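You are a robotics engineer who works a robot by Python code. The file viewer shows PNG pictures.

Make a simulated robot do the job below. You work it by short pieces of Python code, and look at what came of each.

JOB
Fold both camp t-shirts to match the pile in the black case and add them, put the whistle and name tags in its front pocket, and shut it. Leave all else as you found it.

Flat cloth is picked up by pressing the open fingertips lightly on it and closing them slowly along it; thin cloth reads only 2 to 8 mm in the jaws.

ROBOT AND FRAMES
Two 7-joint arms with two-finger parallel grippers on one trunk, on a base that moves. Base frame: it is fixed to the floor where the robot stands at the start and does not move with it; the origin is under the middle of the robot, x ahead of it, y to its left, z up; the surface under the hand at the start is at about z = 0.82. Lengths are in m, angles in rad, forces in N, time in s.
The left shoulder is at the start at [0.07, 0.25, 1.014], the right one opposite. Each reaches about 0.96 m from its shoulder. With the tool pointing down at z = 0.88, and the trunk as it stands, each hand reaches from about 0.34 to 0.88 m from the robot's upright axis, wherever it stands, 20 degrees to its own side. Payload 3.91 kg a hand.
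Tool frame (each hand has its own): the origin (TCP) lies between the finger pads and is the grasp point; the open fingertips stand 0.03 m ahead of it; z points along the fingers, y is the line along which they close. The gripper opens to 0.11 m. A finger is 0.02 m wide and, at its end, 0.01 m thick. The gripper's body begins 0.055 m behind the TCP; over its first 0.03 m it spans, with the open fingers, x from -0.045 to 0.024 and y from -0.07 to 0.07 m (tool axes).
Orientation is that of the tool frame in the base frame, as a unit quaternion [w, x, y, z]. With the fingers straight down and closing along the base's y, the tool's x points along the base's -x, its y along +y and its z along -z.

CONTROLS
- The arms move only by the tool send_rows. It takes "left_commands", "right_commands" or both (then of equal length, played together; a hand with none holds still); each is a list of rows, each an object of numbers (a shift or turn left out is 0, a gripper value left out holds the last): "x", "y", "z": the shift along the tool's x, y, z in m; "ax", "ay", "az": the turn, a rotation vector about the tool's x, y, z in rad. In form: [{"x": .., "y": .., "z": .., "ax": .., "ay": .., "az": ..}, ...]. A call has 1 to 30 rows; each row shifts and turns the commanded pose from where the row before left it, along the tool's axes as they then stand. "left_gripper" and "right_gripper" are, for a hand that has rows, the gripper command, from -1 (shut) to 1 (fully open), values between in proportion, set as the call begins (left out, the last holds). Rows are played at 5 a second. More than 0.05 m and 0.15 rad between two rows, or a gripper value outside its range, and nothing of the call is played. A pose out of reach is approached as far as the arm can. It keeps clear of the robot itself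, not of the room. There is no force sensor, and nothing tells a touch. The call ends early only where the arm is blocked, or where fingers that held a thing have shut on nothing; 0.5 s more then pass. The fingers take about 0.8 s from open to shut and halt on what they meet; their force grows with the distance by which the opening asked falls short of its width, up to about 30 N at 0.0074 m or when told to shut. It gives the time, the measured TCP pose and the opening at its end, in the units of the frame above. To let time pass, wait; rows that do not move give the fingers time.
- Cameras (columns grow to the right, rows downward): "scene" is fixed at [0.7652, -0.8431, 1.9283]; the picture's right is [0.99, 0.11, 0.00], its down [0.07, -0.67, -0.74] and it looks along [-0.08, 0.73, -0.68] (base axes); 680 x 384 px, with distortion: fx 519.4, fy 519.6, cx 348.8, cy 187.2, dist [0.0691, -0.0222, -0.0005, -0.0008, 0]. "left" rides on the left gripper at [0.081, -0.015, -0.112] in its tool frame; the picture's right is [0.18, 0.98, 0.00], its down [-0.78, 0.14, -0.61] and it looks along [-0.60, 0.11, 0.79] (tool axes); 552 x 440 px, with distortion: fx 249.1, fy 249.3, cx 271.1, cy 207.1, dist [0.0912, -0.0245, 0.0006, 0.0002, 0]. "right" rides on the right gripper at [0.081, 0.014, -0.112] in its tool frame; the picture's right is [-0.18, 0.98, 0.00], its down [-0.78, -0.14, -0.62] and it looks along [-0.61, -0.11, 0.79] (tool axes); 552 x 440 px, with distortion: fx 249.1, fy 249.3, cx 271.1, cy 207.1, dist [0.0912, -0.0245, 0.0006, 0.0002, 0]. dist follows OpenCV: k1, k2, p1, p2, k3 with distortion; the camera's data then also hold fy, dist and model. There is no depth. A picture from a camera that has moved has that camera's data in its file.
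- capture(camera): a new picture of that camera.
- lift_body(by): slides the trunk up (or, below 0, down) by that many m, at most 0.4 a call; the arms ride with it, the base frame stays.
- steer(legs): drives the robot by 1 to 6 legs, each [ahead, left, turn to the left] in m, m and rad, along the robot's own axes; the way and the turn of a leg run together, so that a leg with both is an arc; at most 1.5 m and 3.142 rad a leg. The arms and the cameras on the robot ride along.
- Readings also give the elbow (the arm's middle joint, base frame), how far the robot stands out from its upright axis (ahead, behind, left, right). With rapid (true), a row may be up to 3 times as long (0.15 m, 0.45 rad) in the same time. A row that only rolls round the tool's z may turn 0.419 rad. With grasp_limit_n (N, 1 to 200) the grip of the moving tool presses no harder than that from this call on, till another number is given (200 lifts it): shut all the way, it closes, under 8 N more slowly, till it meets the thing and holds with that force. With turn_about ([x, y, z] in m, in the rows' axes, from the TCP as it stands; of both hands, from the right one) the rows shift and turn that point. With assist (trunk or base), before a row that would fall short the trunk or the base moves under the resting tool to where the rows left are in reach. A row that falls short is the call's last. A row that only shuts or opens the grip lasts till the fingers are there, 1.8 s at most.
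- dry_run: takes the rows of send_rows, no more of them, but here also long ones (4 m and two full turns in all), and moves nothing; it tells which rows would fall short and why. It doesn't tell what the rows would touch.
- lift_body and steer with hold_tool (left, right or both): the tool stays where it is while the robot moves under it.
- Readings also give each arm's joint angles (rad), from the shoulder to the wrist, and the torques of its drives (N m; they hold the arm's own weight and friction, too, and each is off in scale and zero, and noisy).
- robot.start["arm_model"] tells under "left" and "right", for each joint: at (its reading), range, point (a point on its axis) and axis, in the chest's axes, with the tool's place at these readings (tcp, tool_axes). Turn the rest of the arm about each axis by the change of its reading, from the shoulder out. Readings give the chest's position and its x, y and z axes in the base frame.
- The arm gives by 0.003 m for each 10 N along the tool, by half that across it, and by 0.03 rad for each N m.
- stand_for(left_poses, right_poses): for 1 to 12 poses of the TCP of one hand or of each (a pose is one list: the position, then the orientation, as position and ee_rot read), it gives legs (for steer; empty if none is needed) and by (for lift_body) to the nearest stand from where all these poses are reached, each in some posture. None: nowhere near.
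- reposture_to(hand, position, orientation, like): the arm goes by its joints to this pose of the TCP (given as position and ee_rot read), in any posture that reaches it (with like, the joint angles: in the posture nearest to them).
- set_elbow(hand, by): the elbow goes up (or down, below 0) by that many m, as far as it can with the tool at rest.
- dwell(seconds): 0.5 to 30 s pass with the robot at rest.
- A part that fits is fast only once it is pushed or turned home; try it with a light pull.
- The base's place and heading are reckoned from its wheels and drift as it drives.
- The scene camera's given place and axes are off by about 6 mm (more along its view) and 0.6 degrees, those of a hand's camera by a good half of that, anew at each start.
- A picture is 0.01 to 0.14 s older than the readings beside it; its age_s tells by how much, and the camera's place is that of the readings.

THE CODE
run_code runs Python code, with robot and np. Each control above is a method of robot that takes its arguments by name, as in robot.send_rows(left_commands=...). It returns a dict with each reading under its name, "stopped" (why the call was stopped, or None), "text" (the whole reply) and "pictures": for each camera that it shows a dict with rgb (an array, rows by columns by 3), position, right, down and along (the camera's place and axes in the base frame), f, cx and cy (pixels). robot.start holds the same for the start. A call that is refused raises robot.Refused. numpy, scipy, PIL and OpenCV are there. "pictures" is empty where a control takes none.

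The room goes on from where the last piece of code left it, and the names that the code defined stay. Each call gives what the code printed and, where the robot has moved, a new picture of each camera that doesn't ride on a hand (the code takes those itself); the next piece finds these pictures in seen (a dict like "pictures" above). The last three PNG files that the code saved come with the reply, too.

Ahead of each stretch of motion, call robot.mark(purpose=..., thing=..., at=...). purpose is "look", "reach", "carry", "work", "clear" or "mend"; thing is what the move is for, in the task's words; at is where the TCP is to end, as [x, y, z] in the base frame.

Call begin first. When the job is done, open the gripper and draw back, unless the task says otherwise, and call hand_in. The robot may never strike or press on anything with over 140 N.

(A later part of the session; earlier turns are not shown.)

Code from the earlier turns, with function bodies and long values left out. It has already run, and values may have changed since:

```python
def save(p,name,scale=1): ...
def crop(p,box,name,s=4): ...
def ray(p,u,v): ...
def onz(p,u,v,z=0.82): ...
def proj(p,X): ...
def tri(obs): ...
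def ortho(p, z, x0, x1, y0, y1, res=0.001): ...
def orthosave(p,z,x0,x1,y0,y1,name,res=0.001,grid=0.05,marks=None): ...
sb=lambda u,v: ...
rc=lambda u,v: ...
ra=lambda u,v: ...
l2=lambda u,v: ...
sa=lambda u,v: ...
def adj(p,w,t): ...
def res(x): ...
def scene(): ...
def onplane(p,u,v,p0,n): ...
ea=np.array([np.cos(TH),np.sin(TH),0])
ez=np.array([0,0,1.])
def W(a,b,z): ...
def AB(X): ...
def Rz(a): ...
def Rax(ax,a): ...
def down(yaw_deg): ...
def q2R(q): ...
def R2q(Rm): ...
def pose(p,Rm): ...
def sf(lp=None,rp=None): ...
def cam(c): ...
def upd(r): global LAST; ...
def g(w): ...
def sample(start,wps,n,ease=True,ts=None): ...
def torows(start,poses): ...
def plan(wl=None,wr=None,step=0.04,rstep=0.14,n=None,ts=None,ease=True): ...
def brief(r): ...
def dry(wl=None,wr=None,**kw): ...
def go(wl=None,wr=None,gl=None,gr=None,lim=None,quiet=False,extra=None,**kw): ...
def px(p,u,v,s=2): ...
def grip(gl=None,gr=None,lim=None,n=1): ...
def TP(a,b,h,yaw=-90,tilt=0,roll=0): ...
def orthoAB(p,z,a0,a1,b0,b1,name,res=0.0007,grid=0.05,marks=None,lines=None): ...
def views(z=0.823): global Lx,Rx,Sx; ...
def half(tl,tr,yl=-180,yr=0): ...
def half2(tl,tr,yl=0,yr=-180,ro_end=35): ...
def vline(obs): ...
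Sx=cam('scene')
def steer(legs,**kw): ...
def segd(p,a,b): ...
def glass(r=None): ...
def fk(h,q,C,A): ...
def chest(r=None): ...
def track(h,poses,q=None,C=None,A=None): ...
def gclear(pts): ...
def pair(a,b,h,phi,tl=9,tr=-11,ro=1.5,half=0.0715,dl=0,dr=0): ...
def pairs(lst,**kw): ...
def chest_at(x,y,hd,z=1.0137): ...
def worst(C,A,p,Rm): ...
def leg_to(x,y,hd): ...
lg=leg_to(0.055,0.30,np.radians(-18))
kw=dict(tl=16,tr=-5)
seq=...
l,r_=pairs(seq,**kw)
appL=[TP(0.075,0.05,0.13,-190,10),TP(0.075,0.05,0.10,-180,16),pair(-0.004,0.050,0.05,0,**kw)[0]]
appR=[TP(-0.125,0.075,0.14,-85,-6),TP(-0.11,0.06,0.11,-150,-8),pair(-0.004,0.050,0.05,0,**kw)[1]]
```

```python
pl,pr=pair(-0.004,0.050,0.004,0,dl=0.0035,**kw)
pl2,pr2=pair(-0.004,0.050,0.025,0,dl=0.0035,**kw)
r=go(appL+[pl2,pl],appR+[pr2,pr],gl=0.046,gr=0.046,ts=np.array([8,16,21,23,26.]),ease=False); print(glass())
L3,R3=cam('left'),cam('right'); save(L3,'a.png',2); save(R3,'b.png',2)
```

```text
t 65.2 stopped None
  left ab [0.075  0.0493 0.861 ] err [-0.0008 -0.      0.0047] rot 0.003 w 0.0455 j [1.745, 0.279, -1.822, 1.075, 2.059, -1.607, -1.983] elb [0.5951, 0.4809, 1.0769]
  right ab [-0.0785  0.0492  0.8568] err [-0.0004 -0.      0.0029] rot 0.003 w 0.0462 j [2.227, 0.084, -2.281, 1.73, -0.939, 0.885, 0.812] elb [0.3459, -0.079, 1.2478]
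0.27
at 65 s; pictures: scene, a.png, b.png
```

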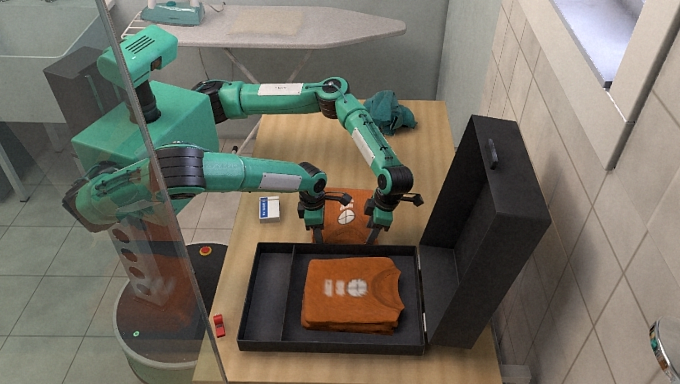

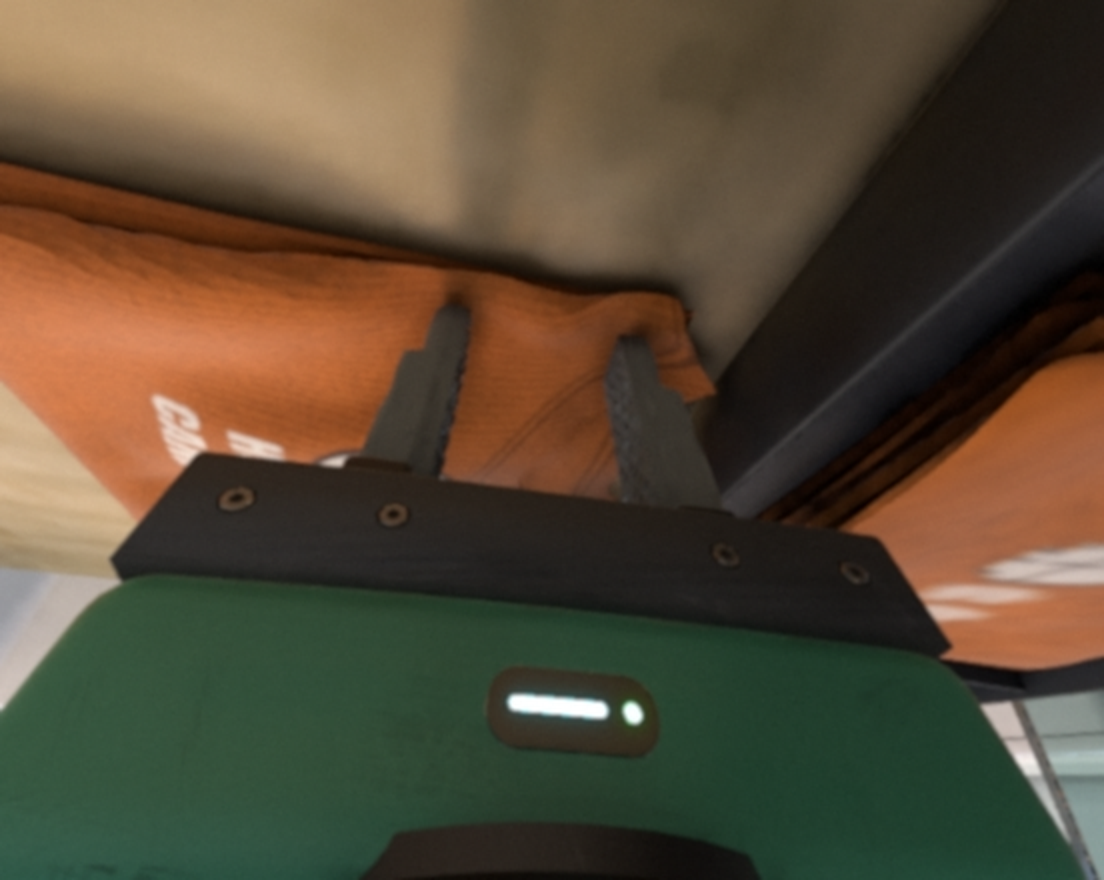

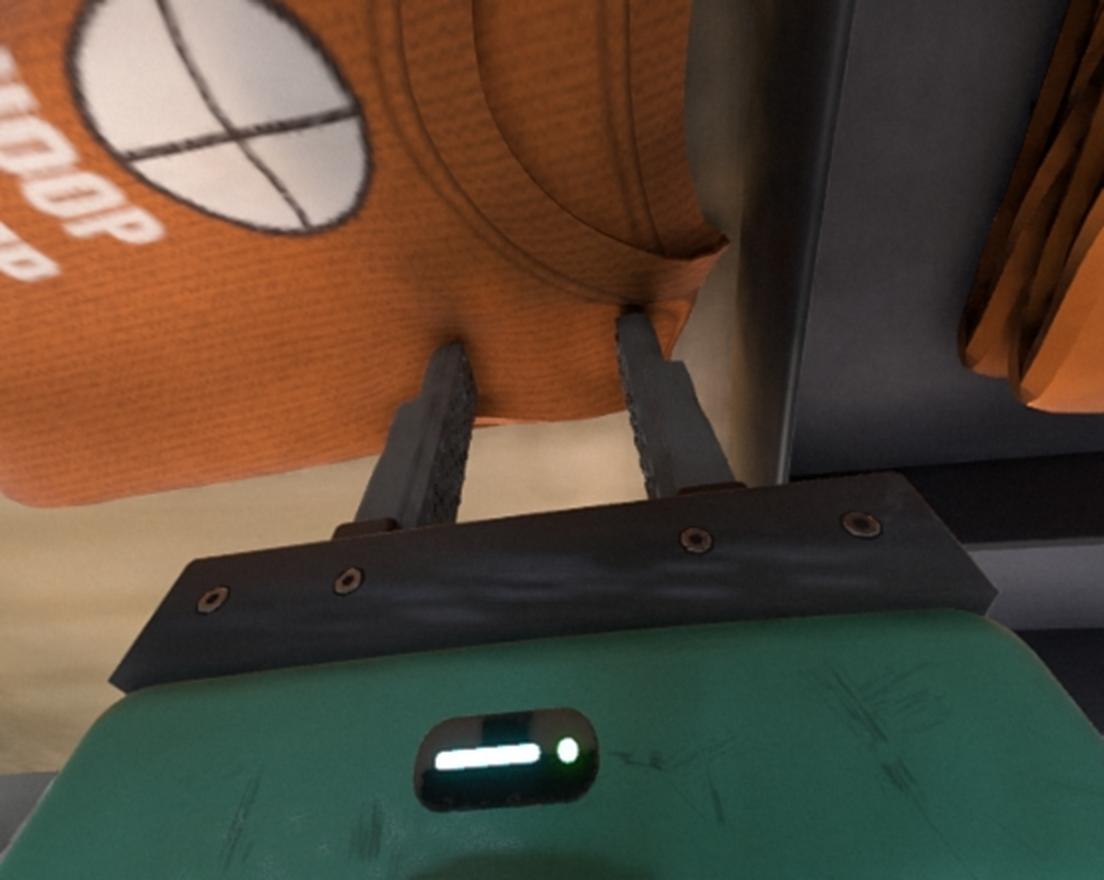

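```python
r=grip(0,0,lim=7)
L3,R3=cam('left'),cam('right'); save(L3,'a.png',2); save(R3,'b.png',2)
```

```text
t 68.7 stopped None
  left ab [0.0758 0.0487 0.8609] err [ 0.     -0.0005  0.0046] rot 0.002 w 0.0149 j [1.742, 0.276, -1.817, 1.07, 2.053, -1.614, -1.986] elb [0.595, 0.48, 1.0751]
  right ab [-0.0783  0.0488  0.857 ] err [-0.0002 -0.0004  0.0031] rot 0.007 w 0.0125 j [2.229, 0.084, -2.283, 1.731, -0.942, 0.88, 0.819] elb [0.345, -0.0781, 1.2481]
at 69 s; pictures: scene, a.png, b.png
```

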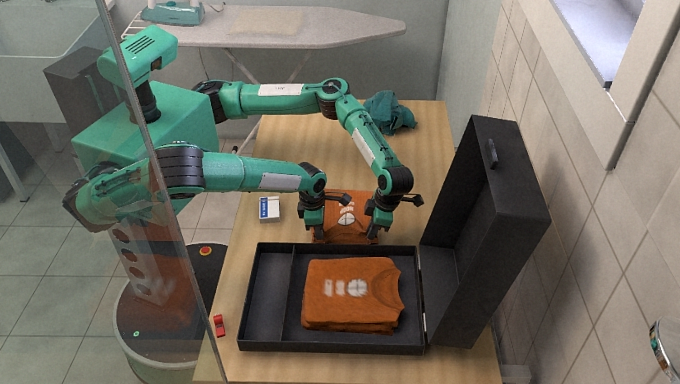

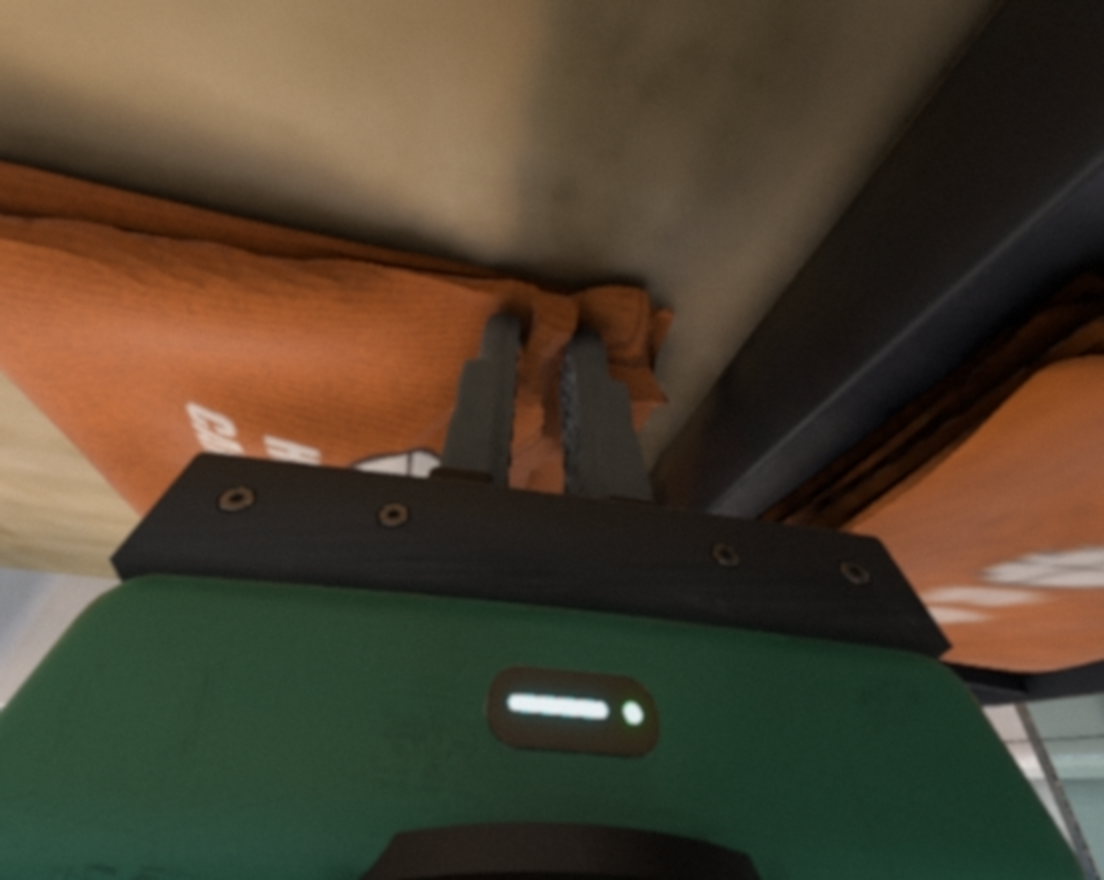

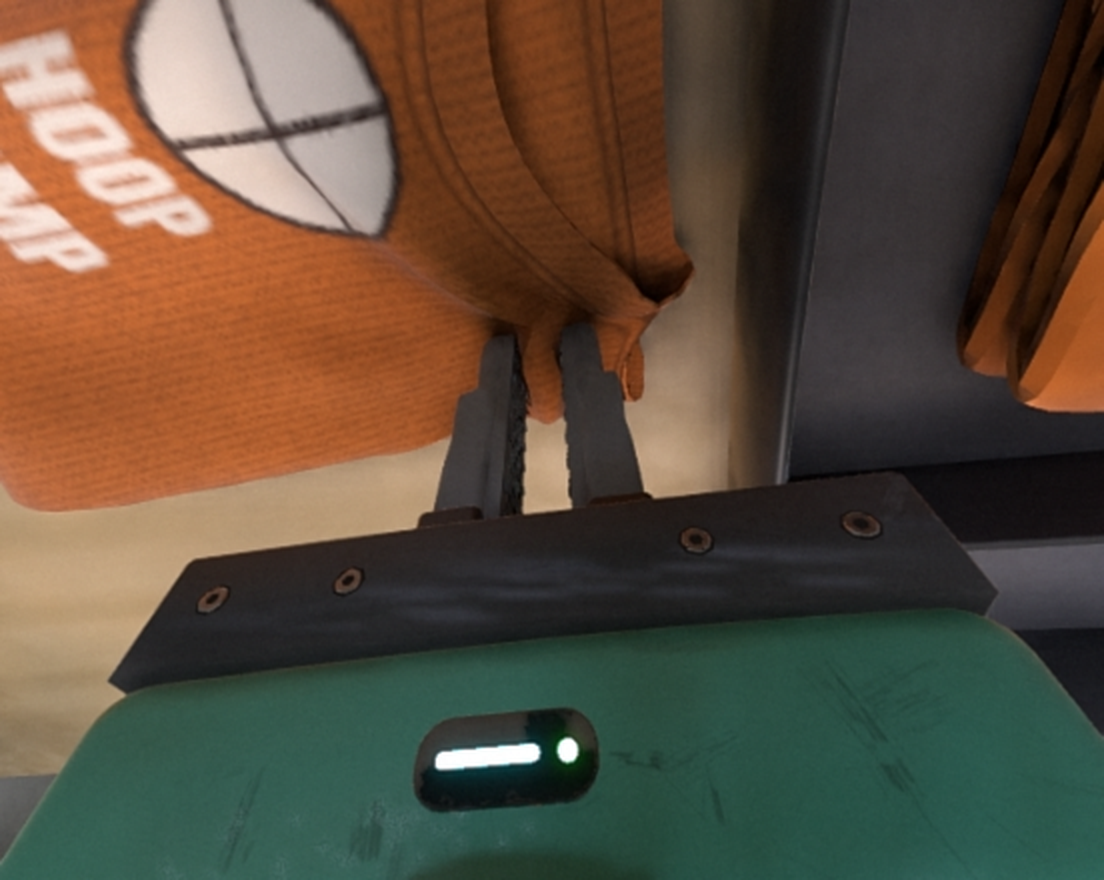

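```python
robot.mark(purpose='carry',thing='folded camp t-shirt',at=list(pair(0.069,-0.159,0.058,91.5,**kw)[0][0]))
r=grip(0,0,lim=30)
l,r_=pairs([(-0.004,0.052,0.03,0),(-0.004,0.068,0.075,0)],dl=0.0035,**kw)
r=go(l,r_,n=6)
views(0.835); crop(Sx,(260,130,460,280),'c.png',6)
```

```text
t 69.3 stopped None
  left ab [0.0754 0.0488 0.861 ] err [-0.0004 -0.0004  0.0047] rot 0.007 w 0.0083 j [1.742, 0.279, -1.815, 1.077, 2.051, -1.609, -1.983] elb [0.5949, 0.4811, 1.0759]
  right ab [-0.0781  0.0491  0.8571] err [ 0.     -0.0001  0.0032] rot 0.007 w 0.0079 j [2.229, 0.082, -2.281, 1.73, -0.941, 0.881, 0.819] elb [0.346, -0.078, 1.248]
t 71.0 stopped None
  left ab [0.0755 0.0674 0.9273] err [-0.0003  0.0001 -0.    ] rot 0.004 w 0.0036 j [1.829, 0.318, -1.782, 1.101, 2.091, -1.7, -1.97] elb [0.589, 0.499, 1.1092]
  right ab [-0.0785  0.0674  0.9249] err [-0.0004  0.0001  0.    ] rot 0.004 w 0.0076 j [2.307, 0.094, -2.192, 1.695, -0.86, 1.012, 0.796] elb [0.3249, -0.0752, 1.274]
at 71 s; pictures: scene, a.png, b.png, c.png
```

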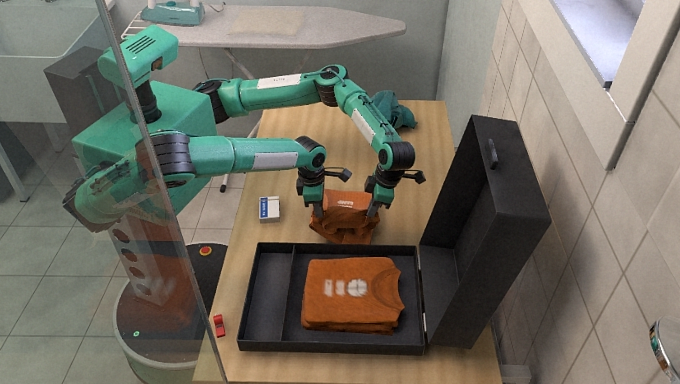

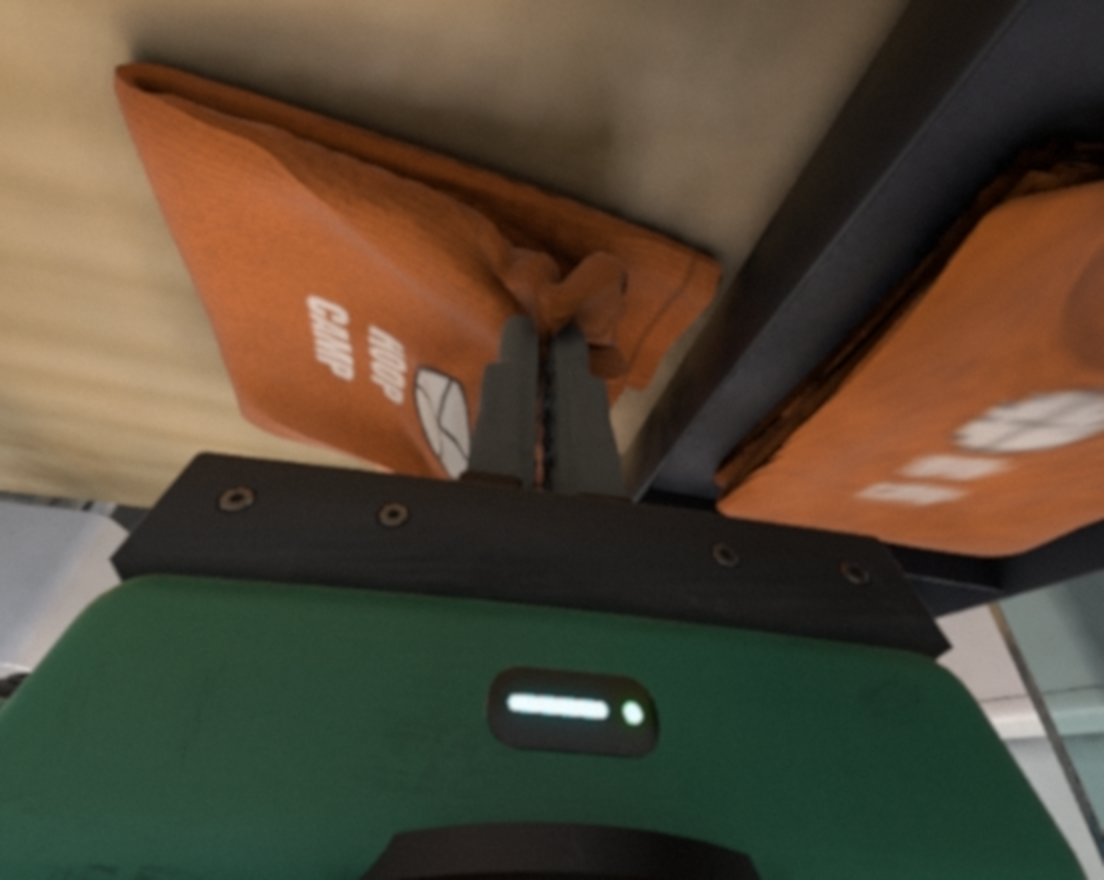

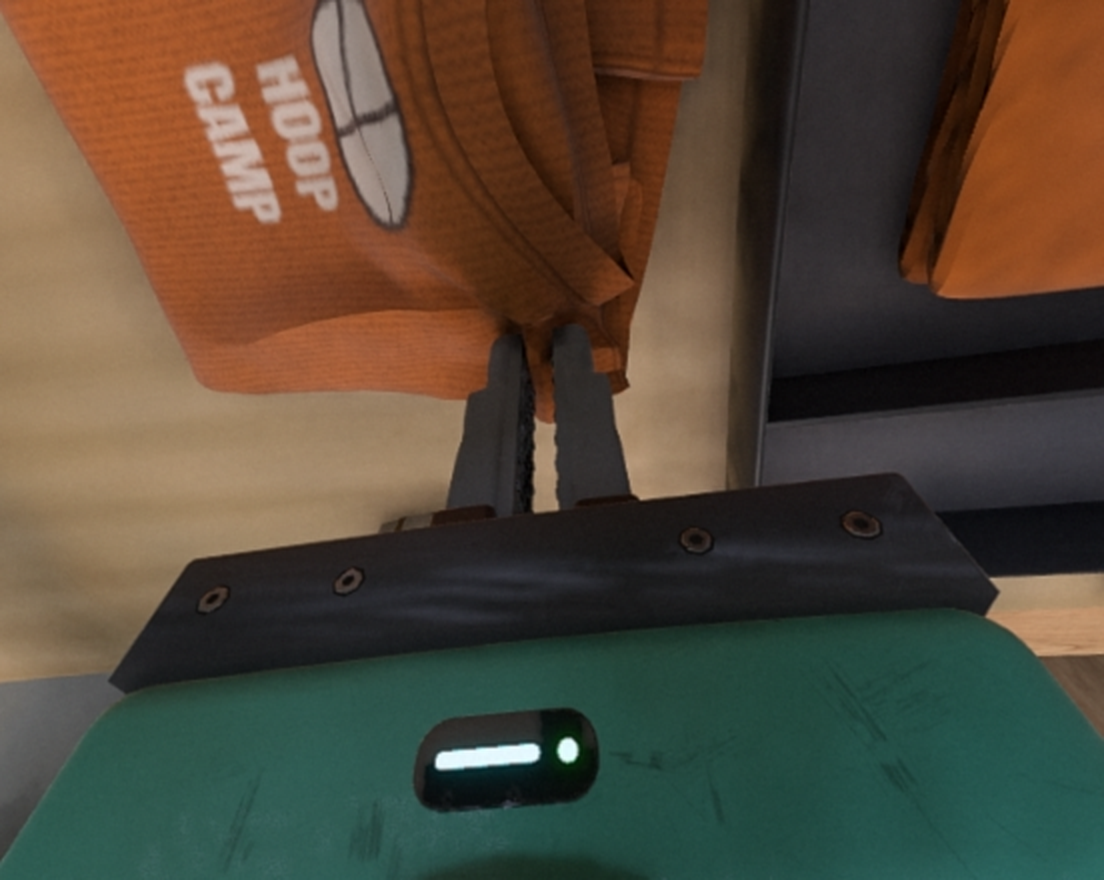

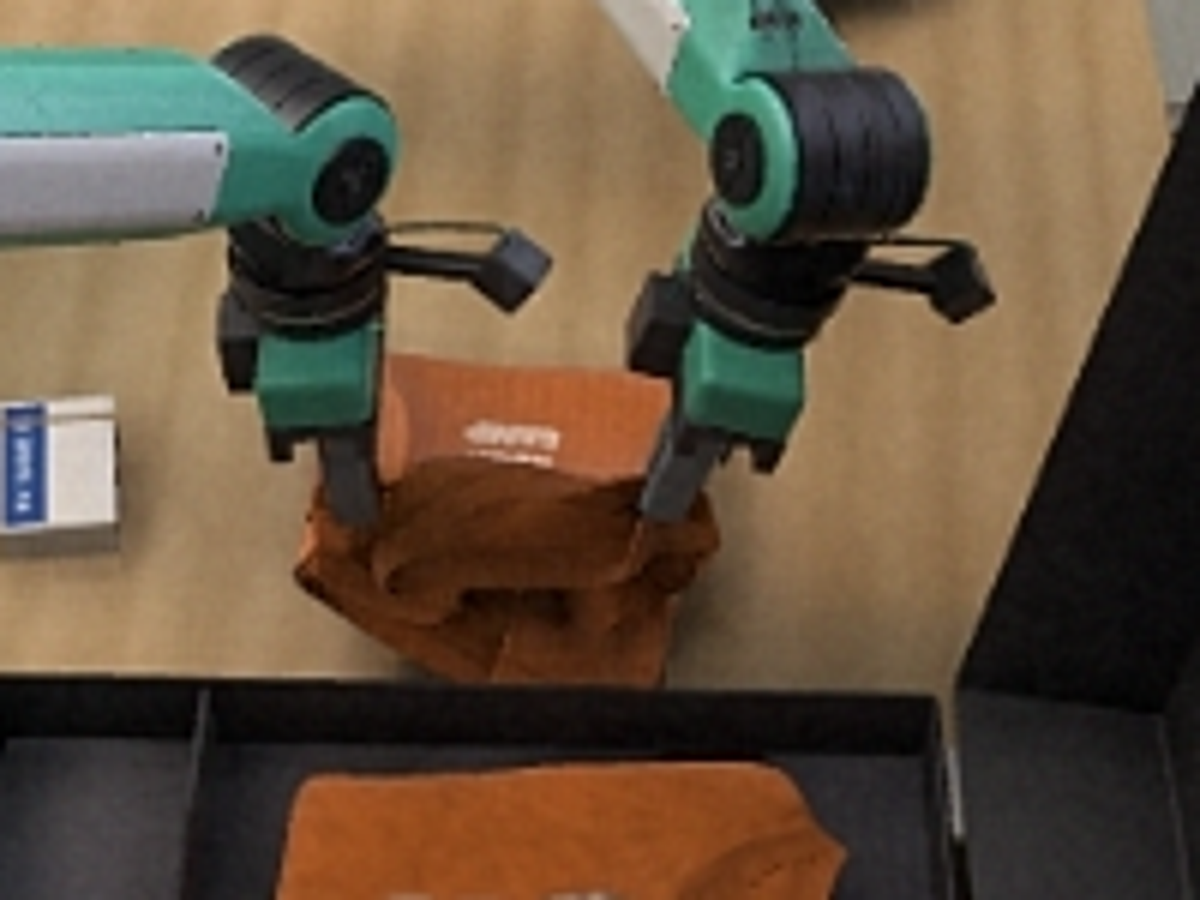

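```python
robot.mark(purpose='mend',thing='folded camp t-shirt',at=list(pair(-0.004,0.052,0.006,0)[0][0]))
kw=dict(tl=9,tr=-5)
l,r_=pairs([(-0.004,0.056,0.04,0),(-0.004,0.053,0.009,0)],dl=0.012,**kw)
dry(l,r_,n=6)
r=go(l,r_,n=6,quiet=True)
r=grip(gl=0.062,lim=30)
views(0.835); crop(Sx,(260,130,460,280),'c.png',6)
```

```text
6 rows: every row is in reach
t 73.6 stopped None
  left ab [0.0721 0.0519 0.8703] err [-0.0001 -0.0003 -0.0003] rot 0.005 w 0.062 j [1.798, 0.309, -1.85, 1.192, 1.99, -1.538, -1.916] elb [0.5919, 0.494, 1.0969]
  right ab [-0.079   0.0525  0.8596] err [-0.0009  0.0002  0.0007] rot 0.002 w 0.0076 j [2.227, 0.086, -2.267, 1.733, -0.949, 0.894, 0.831] elb [0.3459, -0.079, 1.249]
at 74 s; pictures: scene, a.png, b.png, c.png
```

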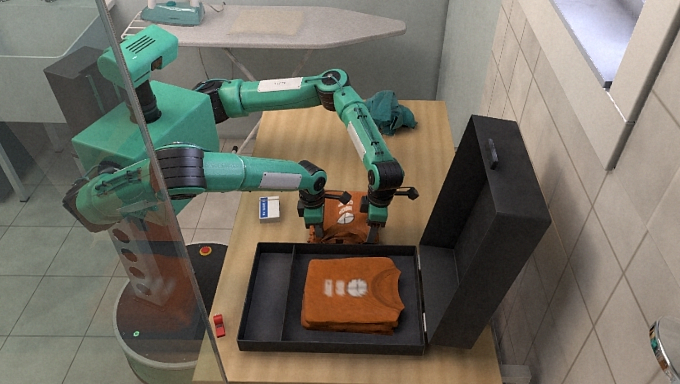

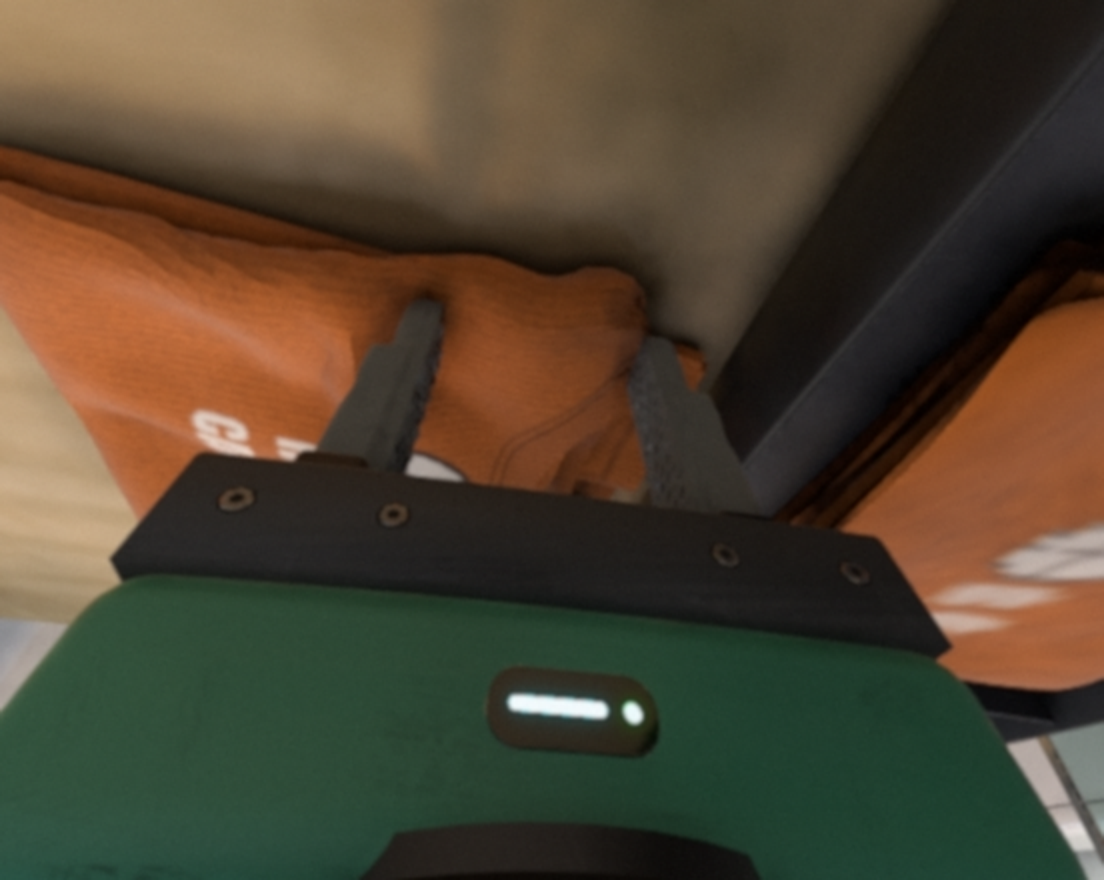

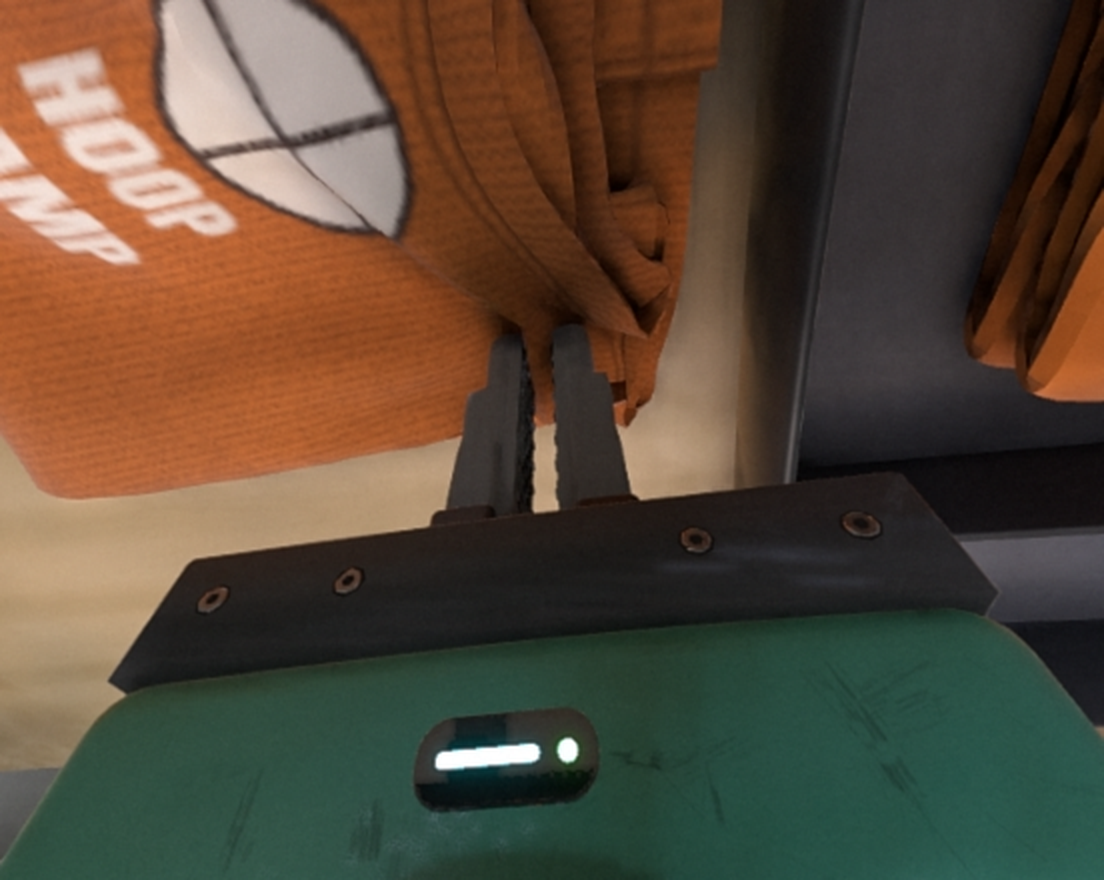

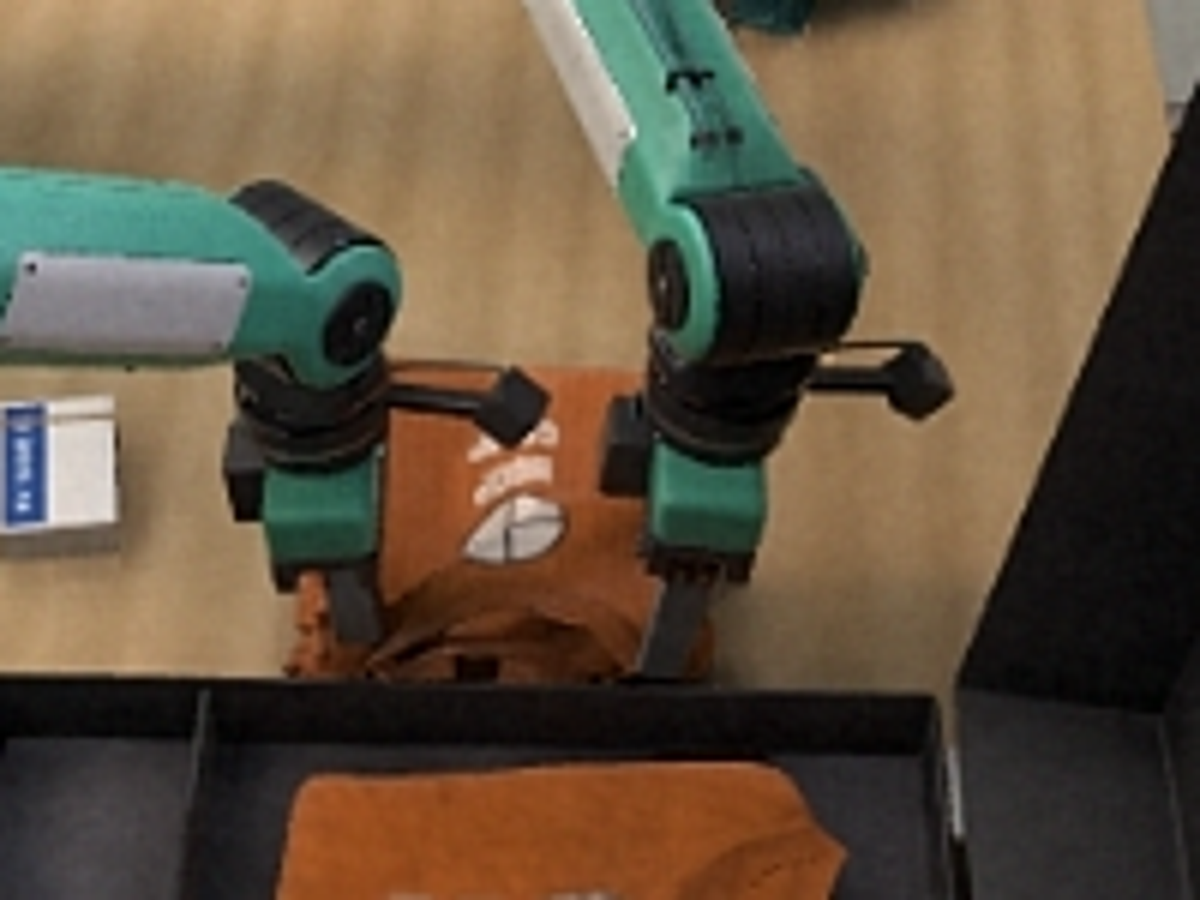

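```python
crop(Lx,(180,100,400,270),'a.png',6); crop(Rx,(190,0,390,230),'b.png',5)
for nm,o,z in [('hem far corner',px(Lx,699,347),0.828),('top sh far',px(Lx,643,290),0.842),('lower far edge',px(Lx,5,148),0.826),('lower far edge2',px(Lx,380,250),0.826),('hem mid',px(Rx,720,10),0.826),('hem near',px(Rx,632,424),0.83),('tip near',px(Rx,647,336),0.84)]: print(nm,AB(onz(*o,z)))
```

```text
hem far corner [ 0.0679 -0.0013  0.828 ]
top sh far [0.0942 0.0288 0.842 ]
lower far edge [0.0882 0.2048 0.826 ]
lower far edge2 [0.0808 0.1081 0.826 ]
hem mid [-0.003  -0.0017  0.826 ]
hem near [-0.1115  0.0266  0.83  ]
tip near [-0.0737  0.0202  0.84  ]
at 74 s; pictures: a.png, b.png
```

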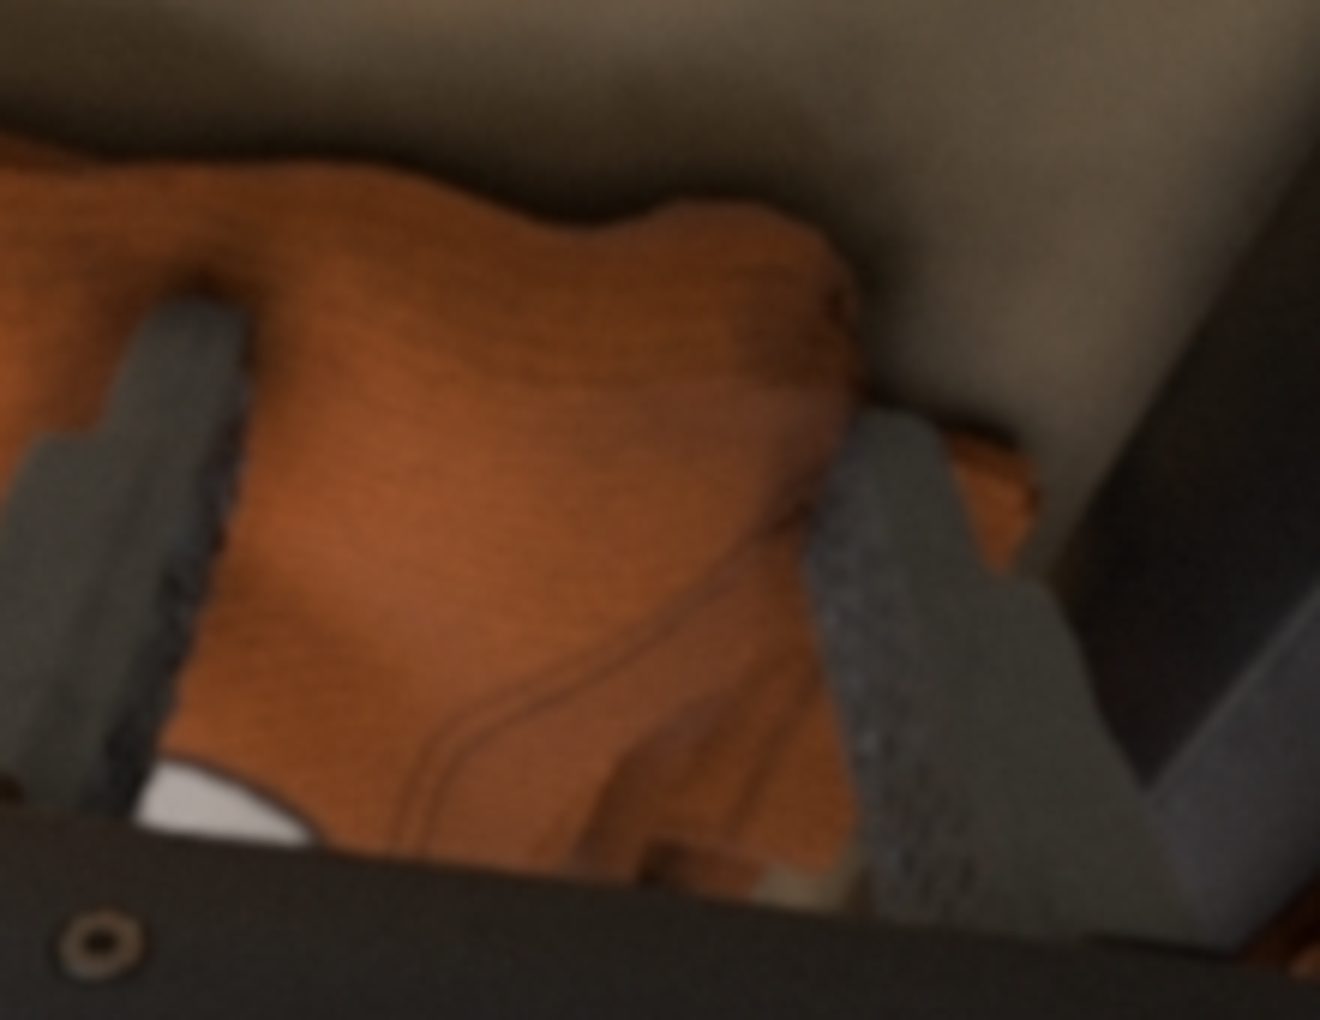

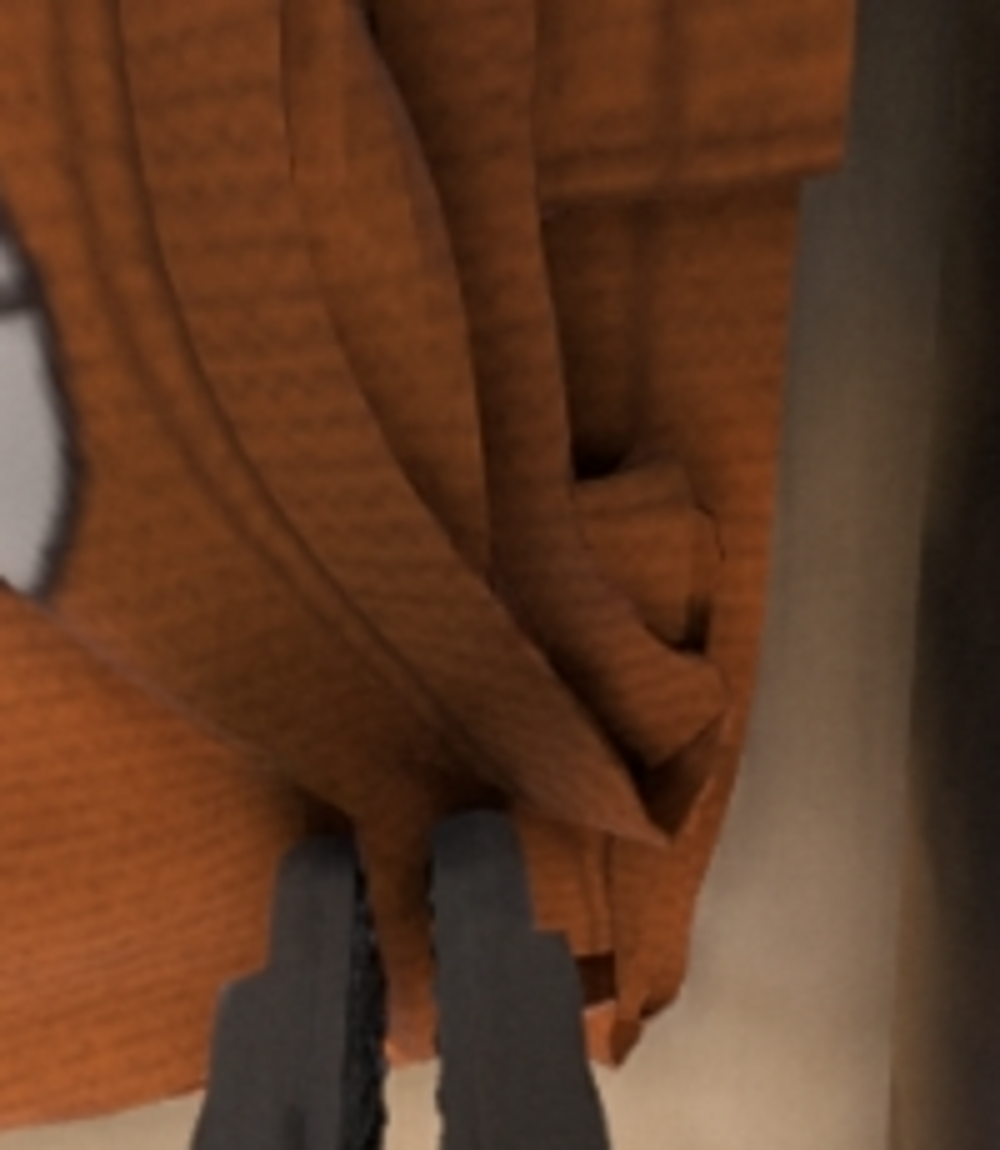

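```python
r=grip(gr=0.05)
l,r_=pairs([(-0.004,0.053,0.05,0),(-0.004,0.10,0.10,0),(-0.004,0.19,0.09,0)],dl=0.008,ro=-3,**kw)
robot.mark(purpose='mend',thing='folded camp t-shirt',at=list(l[-1][0]))
r=go(l,r_,n=8,gl=0.058,gr=0.058); print(glass())
views(0.835); orthoAB(Sx,0.835,-0.2,0.2,-0.32,0.32,'c.png',res=0.0005)
```

```text
t 74.2 stopped None
  left ab [0.072  0.0517 0.8704] err [-0.0002 -0.0005 -0.0002] rot 0.005 w 0.062 j [1.798, 0.309, -1.85, 1.192, 1.99, -1.538, -1.916] elb [0.5919, 0.494, 1.0969]
  right ab [-0.0792  0.0517  0.8593] err [-0.001  -0.0006  0.0004] rot 0.001 w 0.0498 j [2.225, 0.086, -2.267, 1.733, -0.949, 0.895, 0.829] elb [0.3461, -0.0789, 1.2481]
t 76.4 stopped None
  left ab [0.072  0.1907 0.9472] err [-0.0001 -0.0008 -0.0004] rot 0.005 w 0.0568 j [1.937, 0.668, -1.812, 1.492, 2.019, -1.599, -1.953] elb [0.564, 0.6399, 1.1258]
  right ab [-0.0784  0.1904  0.9402] err [-0.0002 -0.0011  0.0004] rot 0.007 w 0.0578 j [2.344, -0.171, -2.093, 1.541, -0.785, 1.098, 0.925] elb [0.3421, 0.031, 1.28]
0.374
at 76 s; pictures: scene, a.png, b.png, c.png
```

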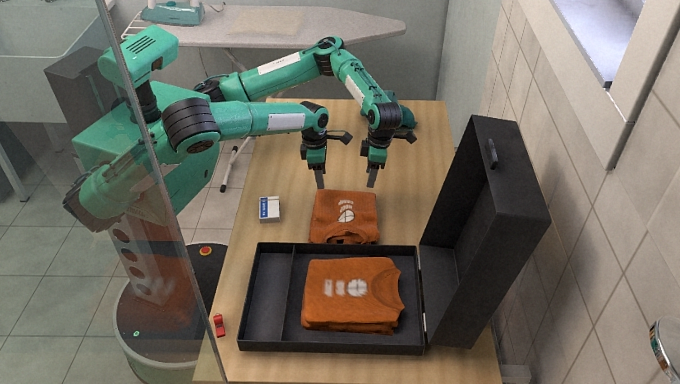

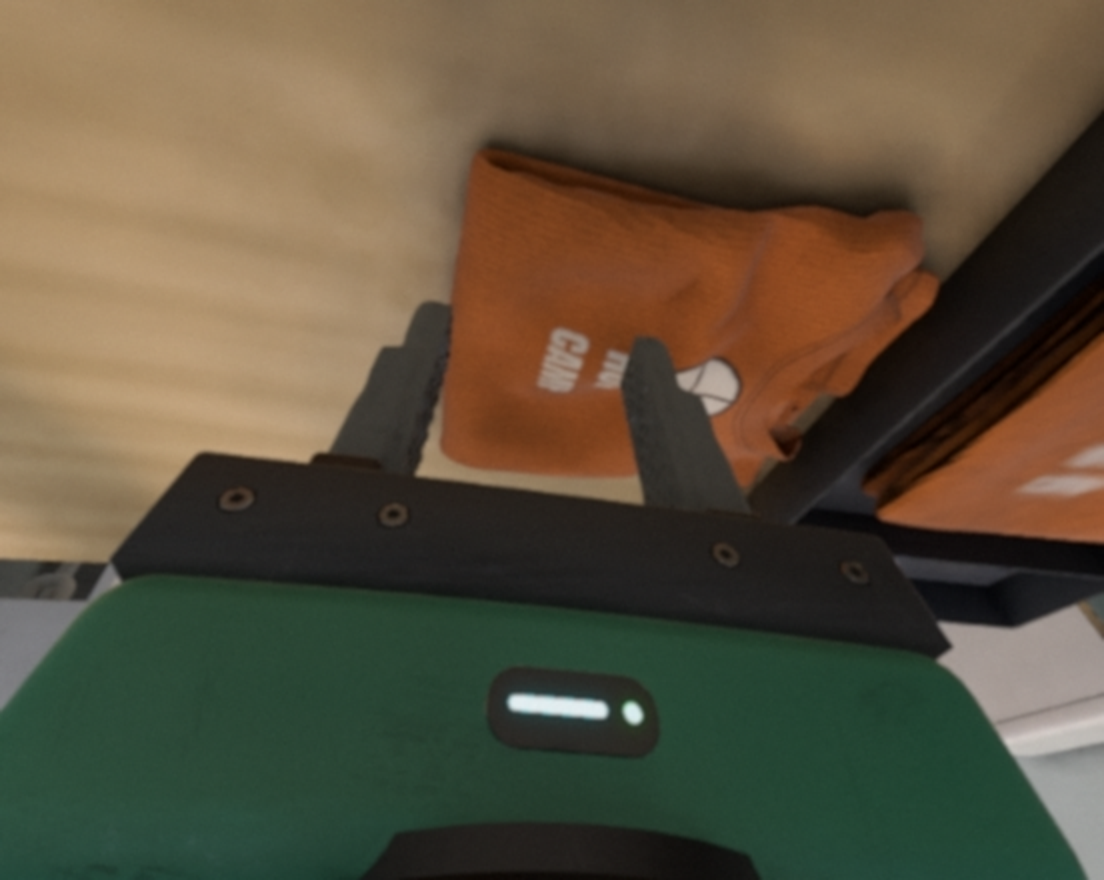

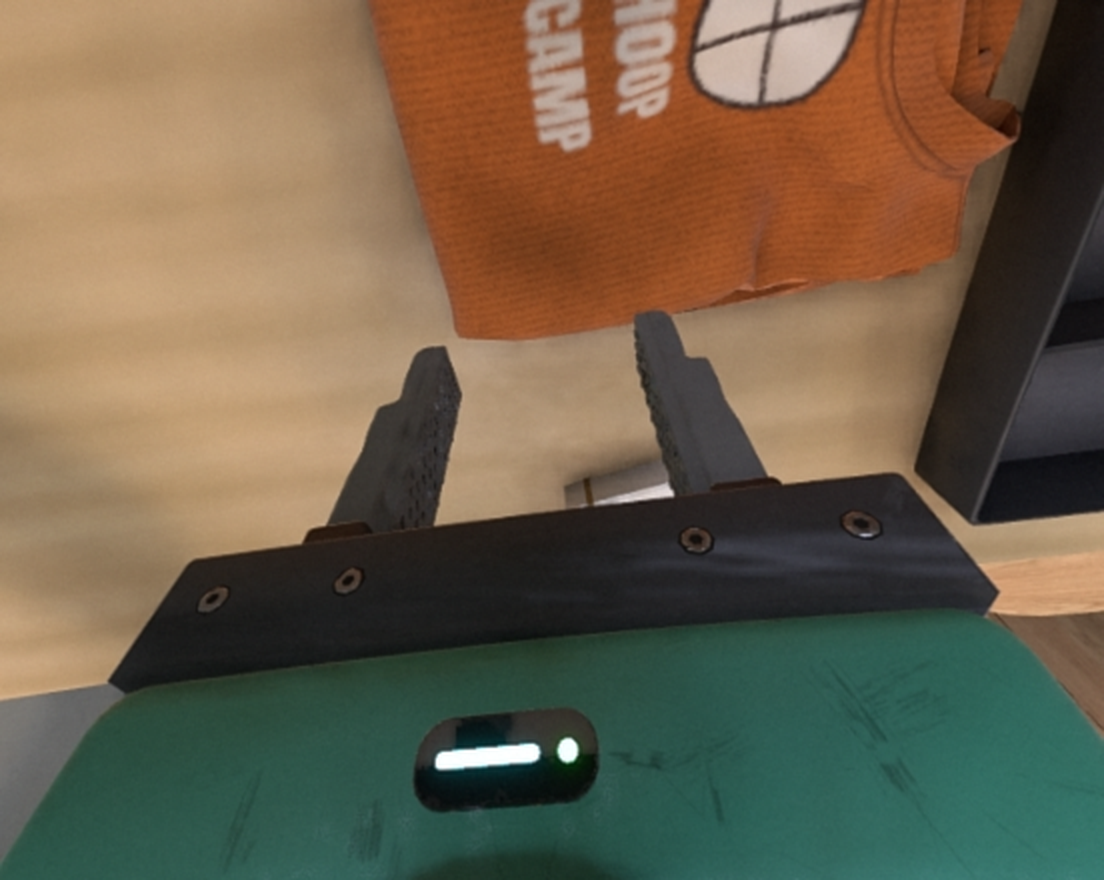

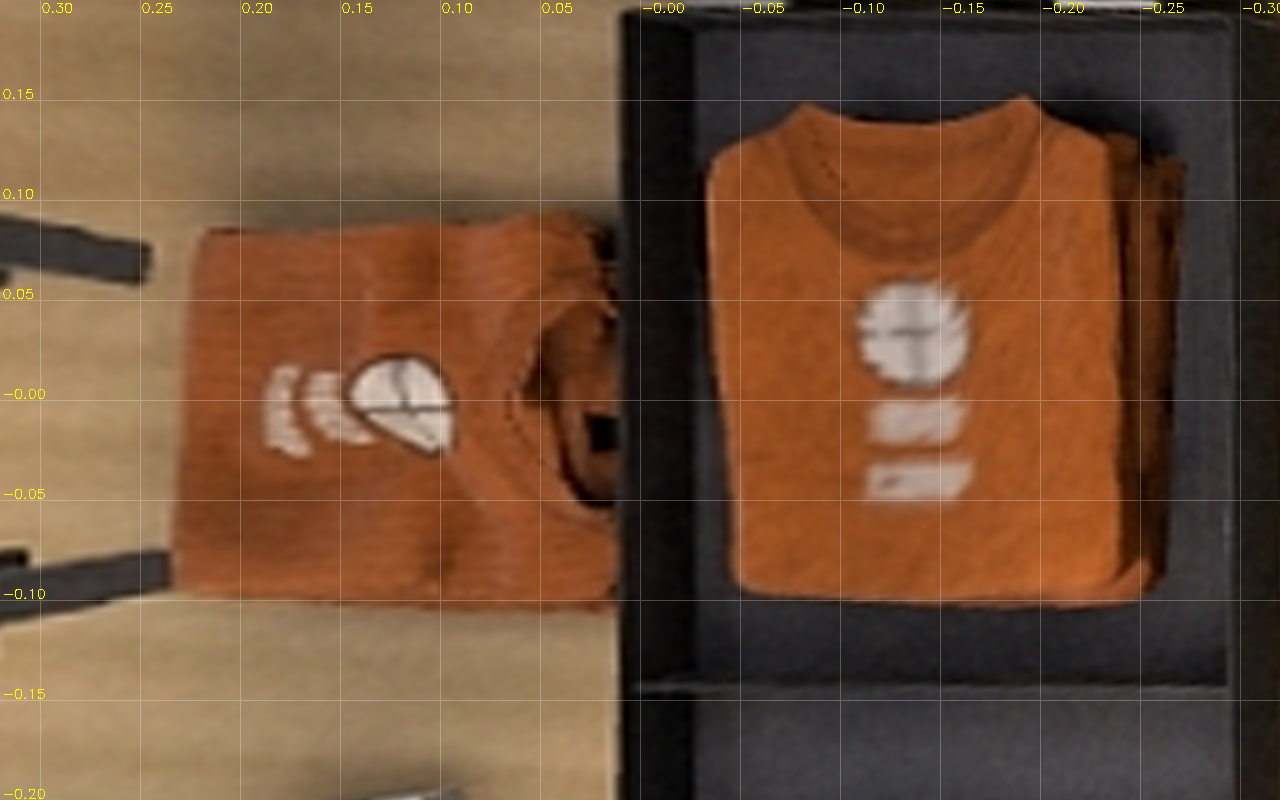

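```python
for nm,o in [('far',px(Lx,478,157)),('mid',px(Lx,455,290)),('nearL',px(Lx,442,445)),('near',px(Rx,456,332)),('midR',px(Rx,370,5)),('near side',px(Rx,620,327)),('far side',px(Lx,600,175))]: print(nm,AB(onz(*o,0.83)))
print(AB(tri([px(Lx,446,453),px(Rx,459,336)])[0]))
def pairs2(lst,**kw):
    pp=[pair(a,b,h,phi,ro=ro,**kw) for a,b,h,phi,ro in lst]; return [p[0] for p in pp],[p[1] for p in pp]
seq2=[(-0.005,0.197,0.003,-4,-6),(-0.005,0.17,0.10,-4,-10),(-0.005,0.11,0.21,-4,-15),(0.0,0.08,0.28,0,-18),(0.04,0.0,0.29,35,-22),(0.10,-0.11,0.29,70,-26),(0.145,-0.16,0.26,91.5,-28),(0.04,-0.16,0.15,91.5,-16),(-0.05,-0.16,0.06,91.5,0)]
l,r_=pairs2(seq2,**kw); print(l[6][1][:,2]@ea)
dry(l,r_,ts=np.arange(1,10.))
C,A=chest(); print([round(float(worst(C,A,*p)),3) for p in r_])
```

```text
far [0.0863 0.218  0.83  ]
mid [0.0232 0.2245 0.83  ]
nearL [-0.1005  0.2273  0.83  ]
near [-0.0981  0.2335  0.83  ]
midR [0.0226 0.2287 0.83  ]
near side [-0.1109  0.1539  0.83  ]
far side [0.088 0.168 0.83 ]
[-0.0944  0.2266  0.8424]
0.4676276701830029
51 rows: every row is in reach
[0.287, 0.28, 0.261, 0.26, 0.201, 0.172, 0.176, 0.115, 0.104]
at 76 s; pictures: scene
```

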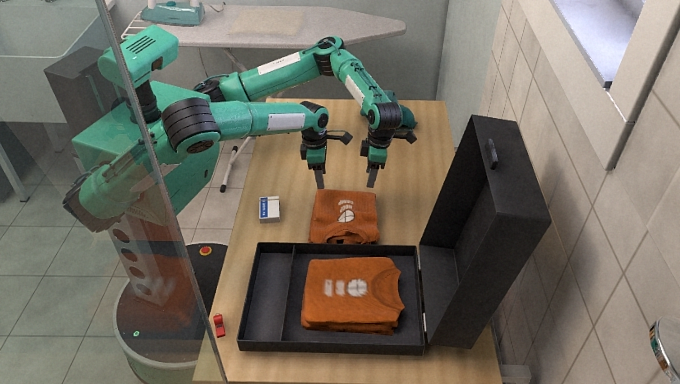

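```python
l,r_=pairs2([(-0.005,0.202,0.03,-4.4,-6),(-0.005,0.202,0.003,-4.4,-6)],dl=0.0025,**kw)
robot.mark(purpose='reach',thing='folded camp t-shirt',at=list(l[-1][0]))
r=go(l,r_,n=7,ts=np.array([3.5,7.]),ease=False)
L3,R3=cam('left'),cam('right'); save(L3,'a.png',2); save(R3,'b.png',2)
```

```text
t 78.3 stopped None
  left ab [0.071  0.1997 0.8573] err [-0.0003  0.0005  0.0023] rot 0.003 w 0.0571 j [1.803, 0.726, -1.829, 1.564, 1.932, -1.443, -2.04] elb [0.5689, 0.6581, 1.08]
  right ab [-0.0789  0.2109  0.8534] err [-0.0002  0.0001  0.0007] rot 0.004 w 0.0578 j [2.157, -0.246, -2.079, 1.529, -1.014, 1.103, 1.162] elb [0.3881, 0.047, 1.2179]
at 78 s; pictures: scene, a.png, b.png
```

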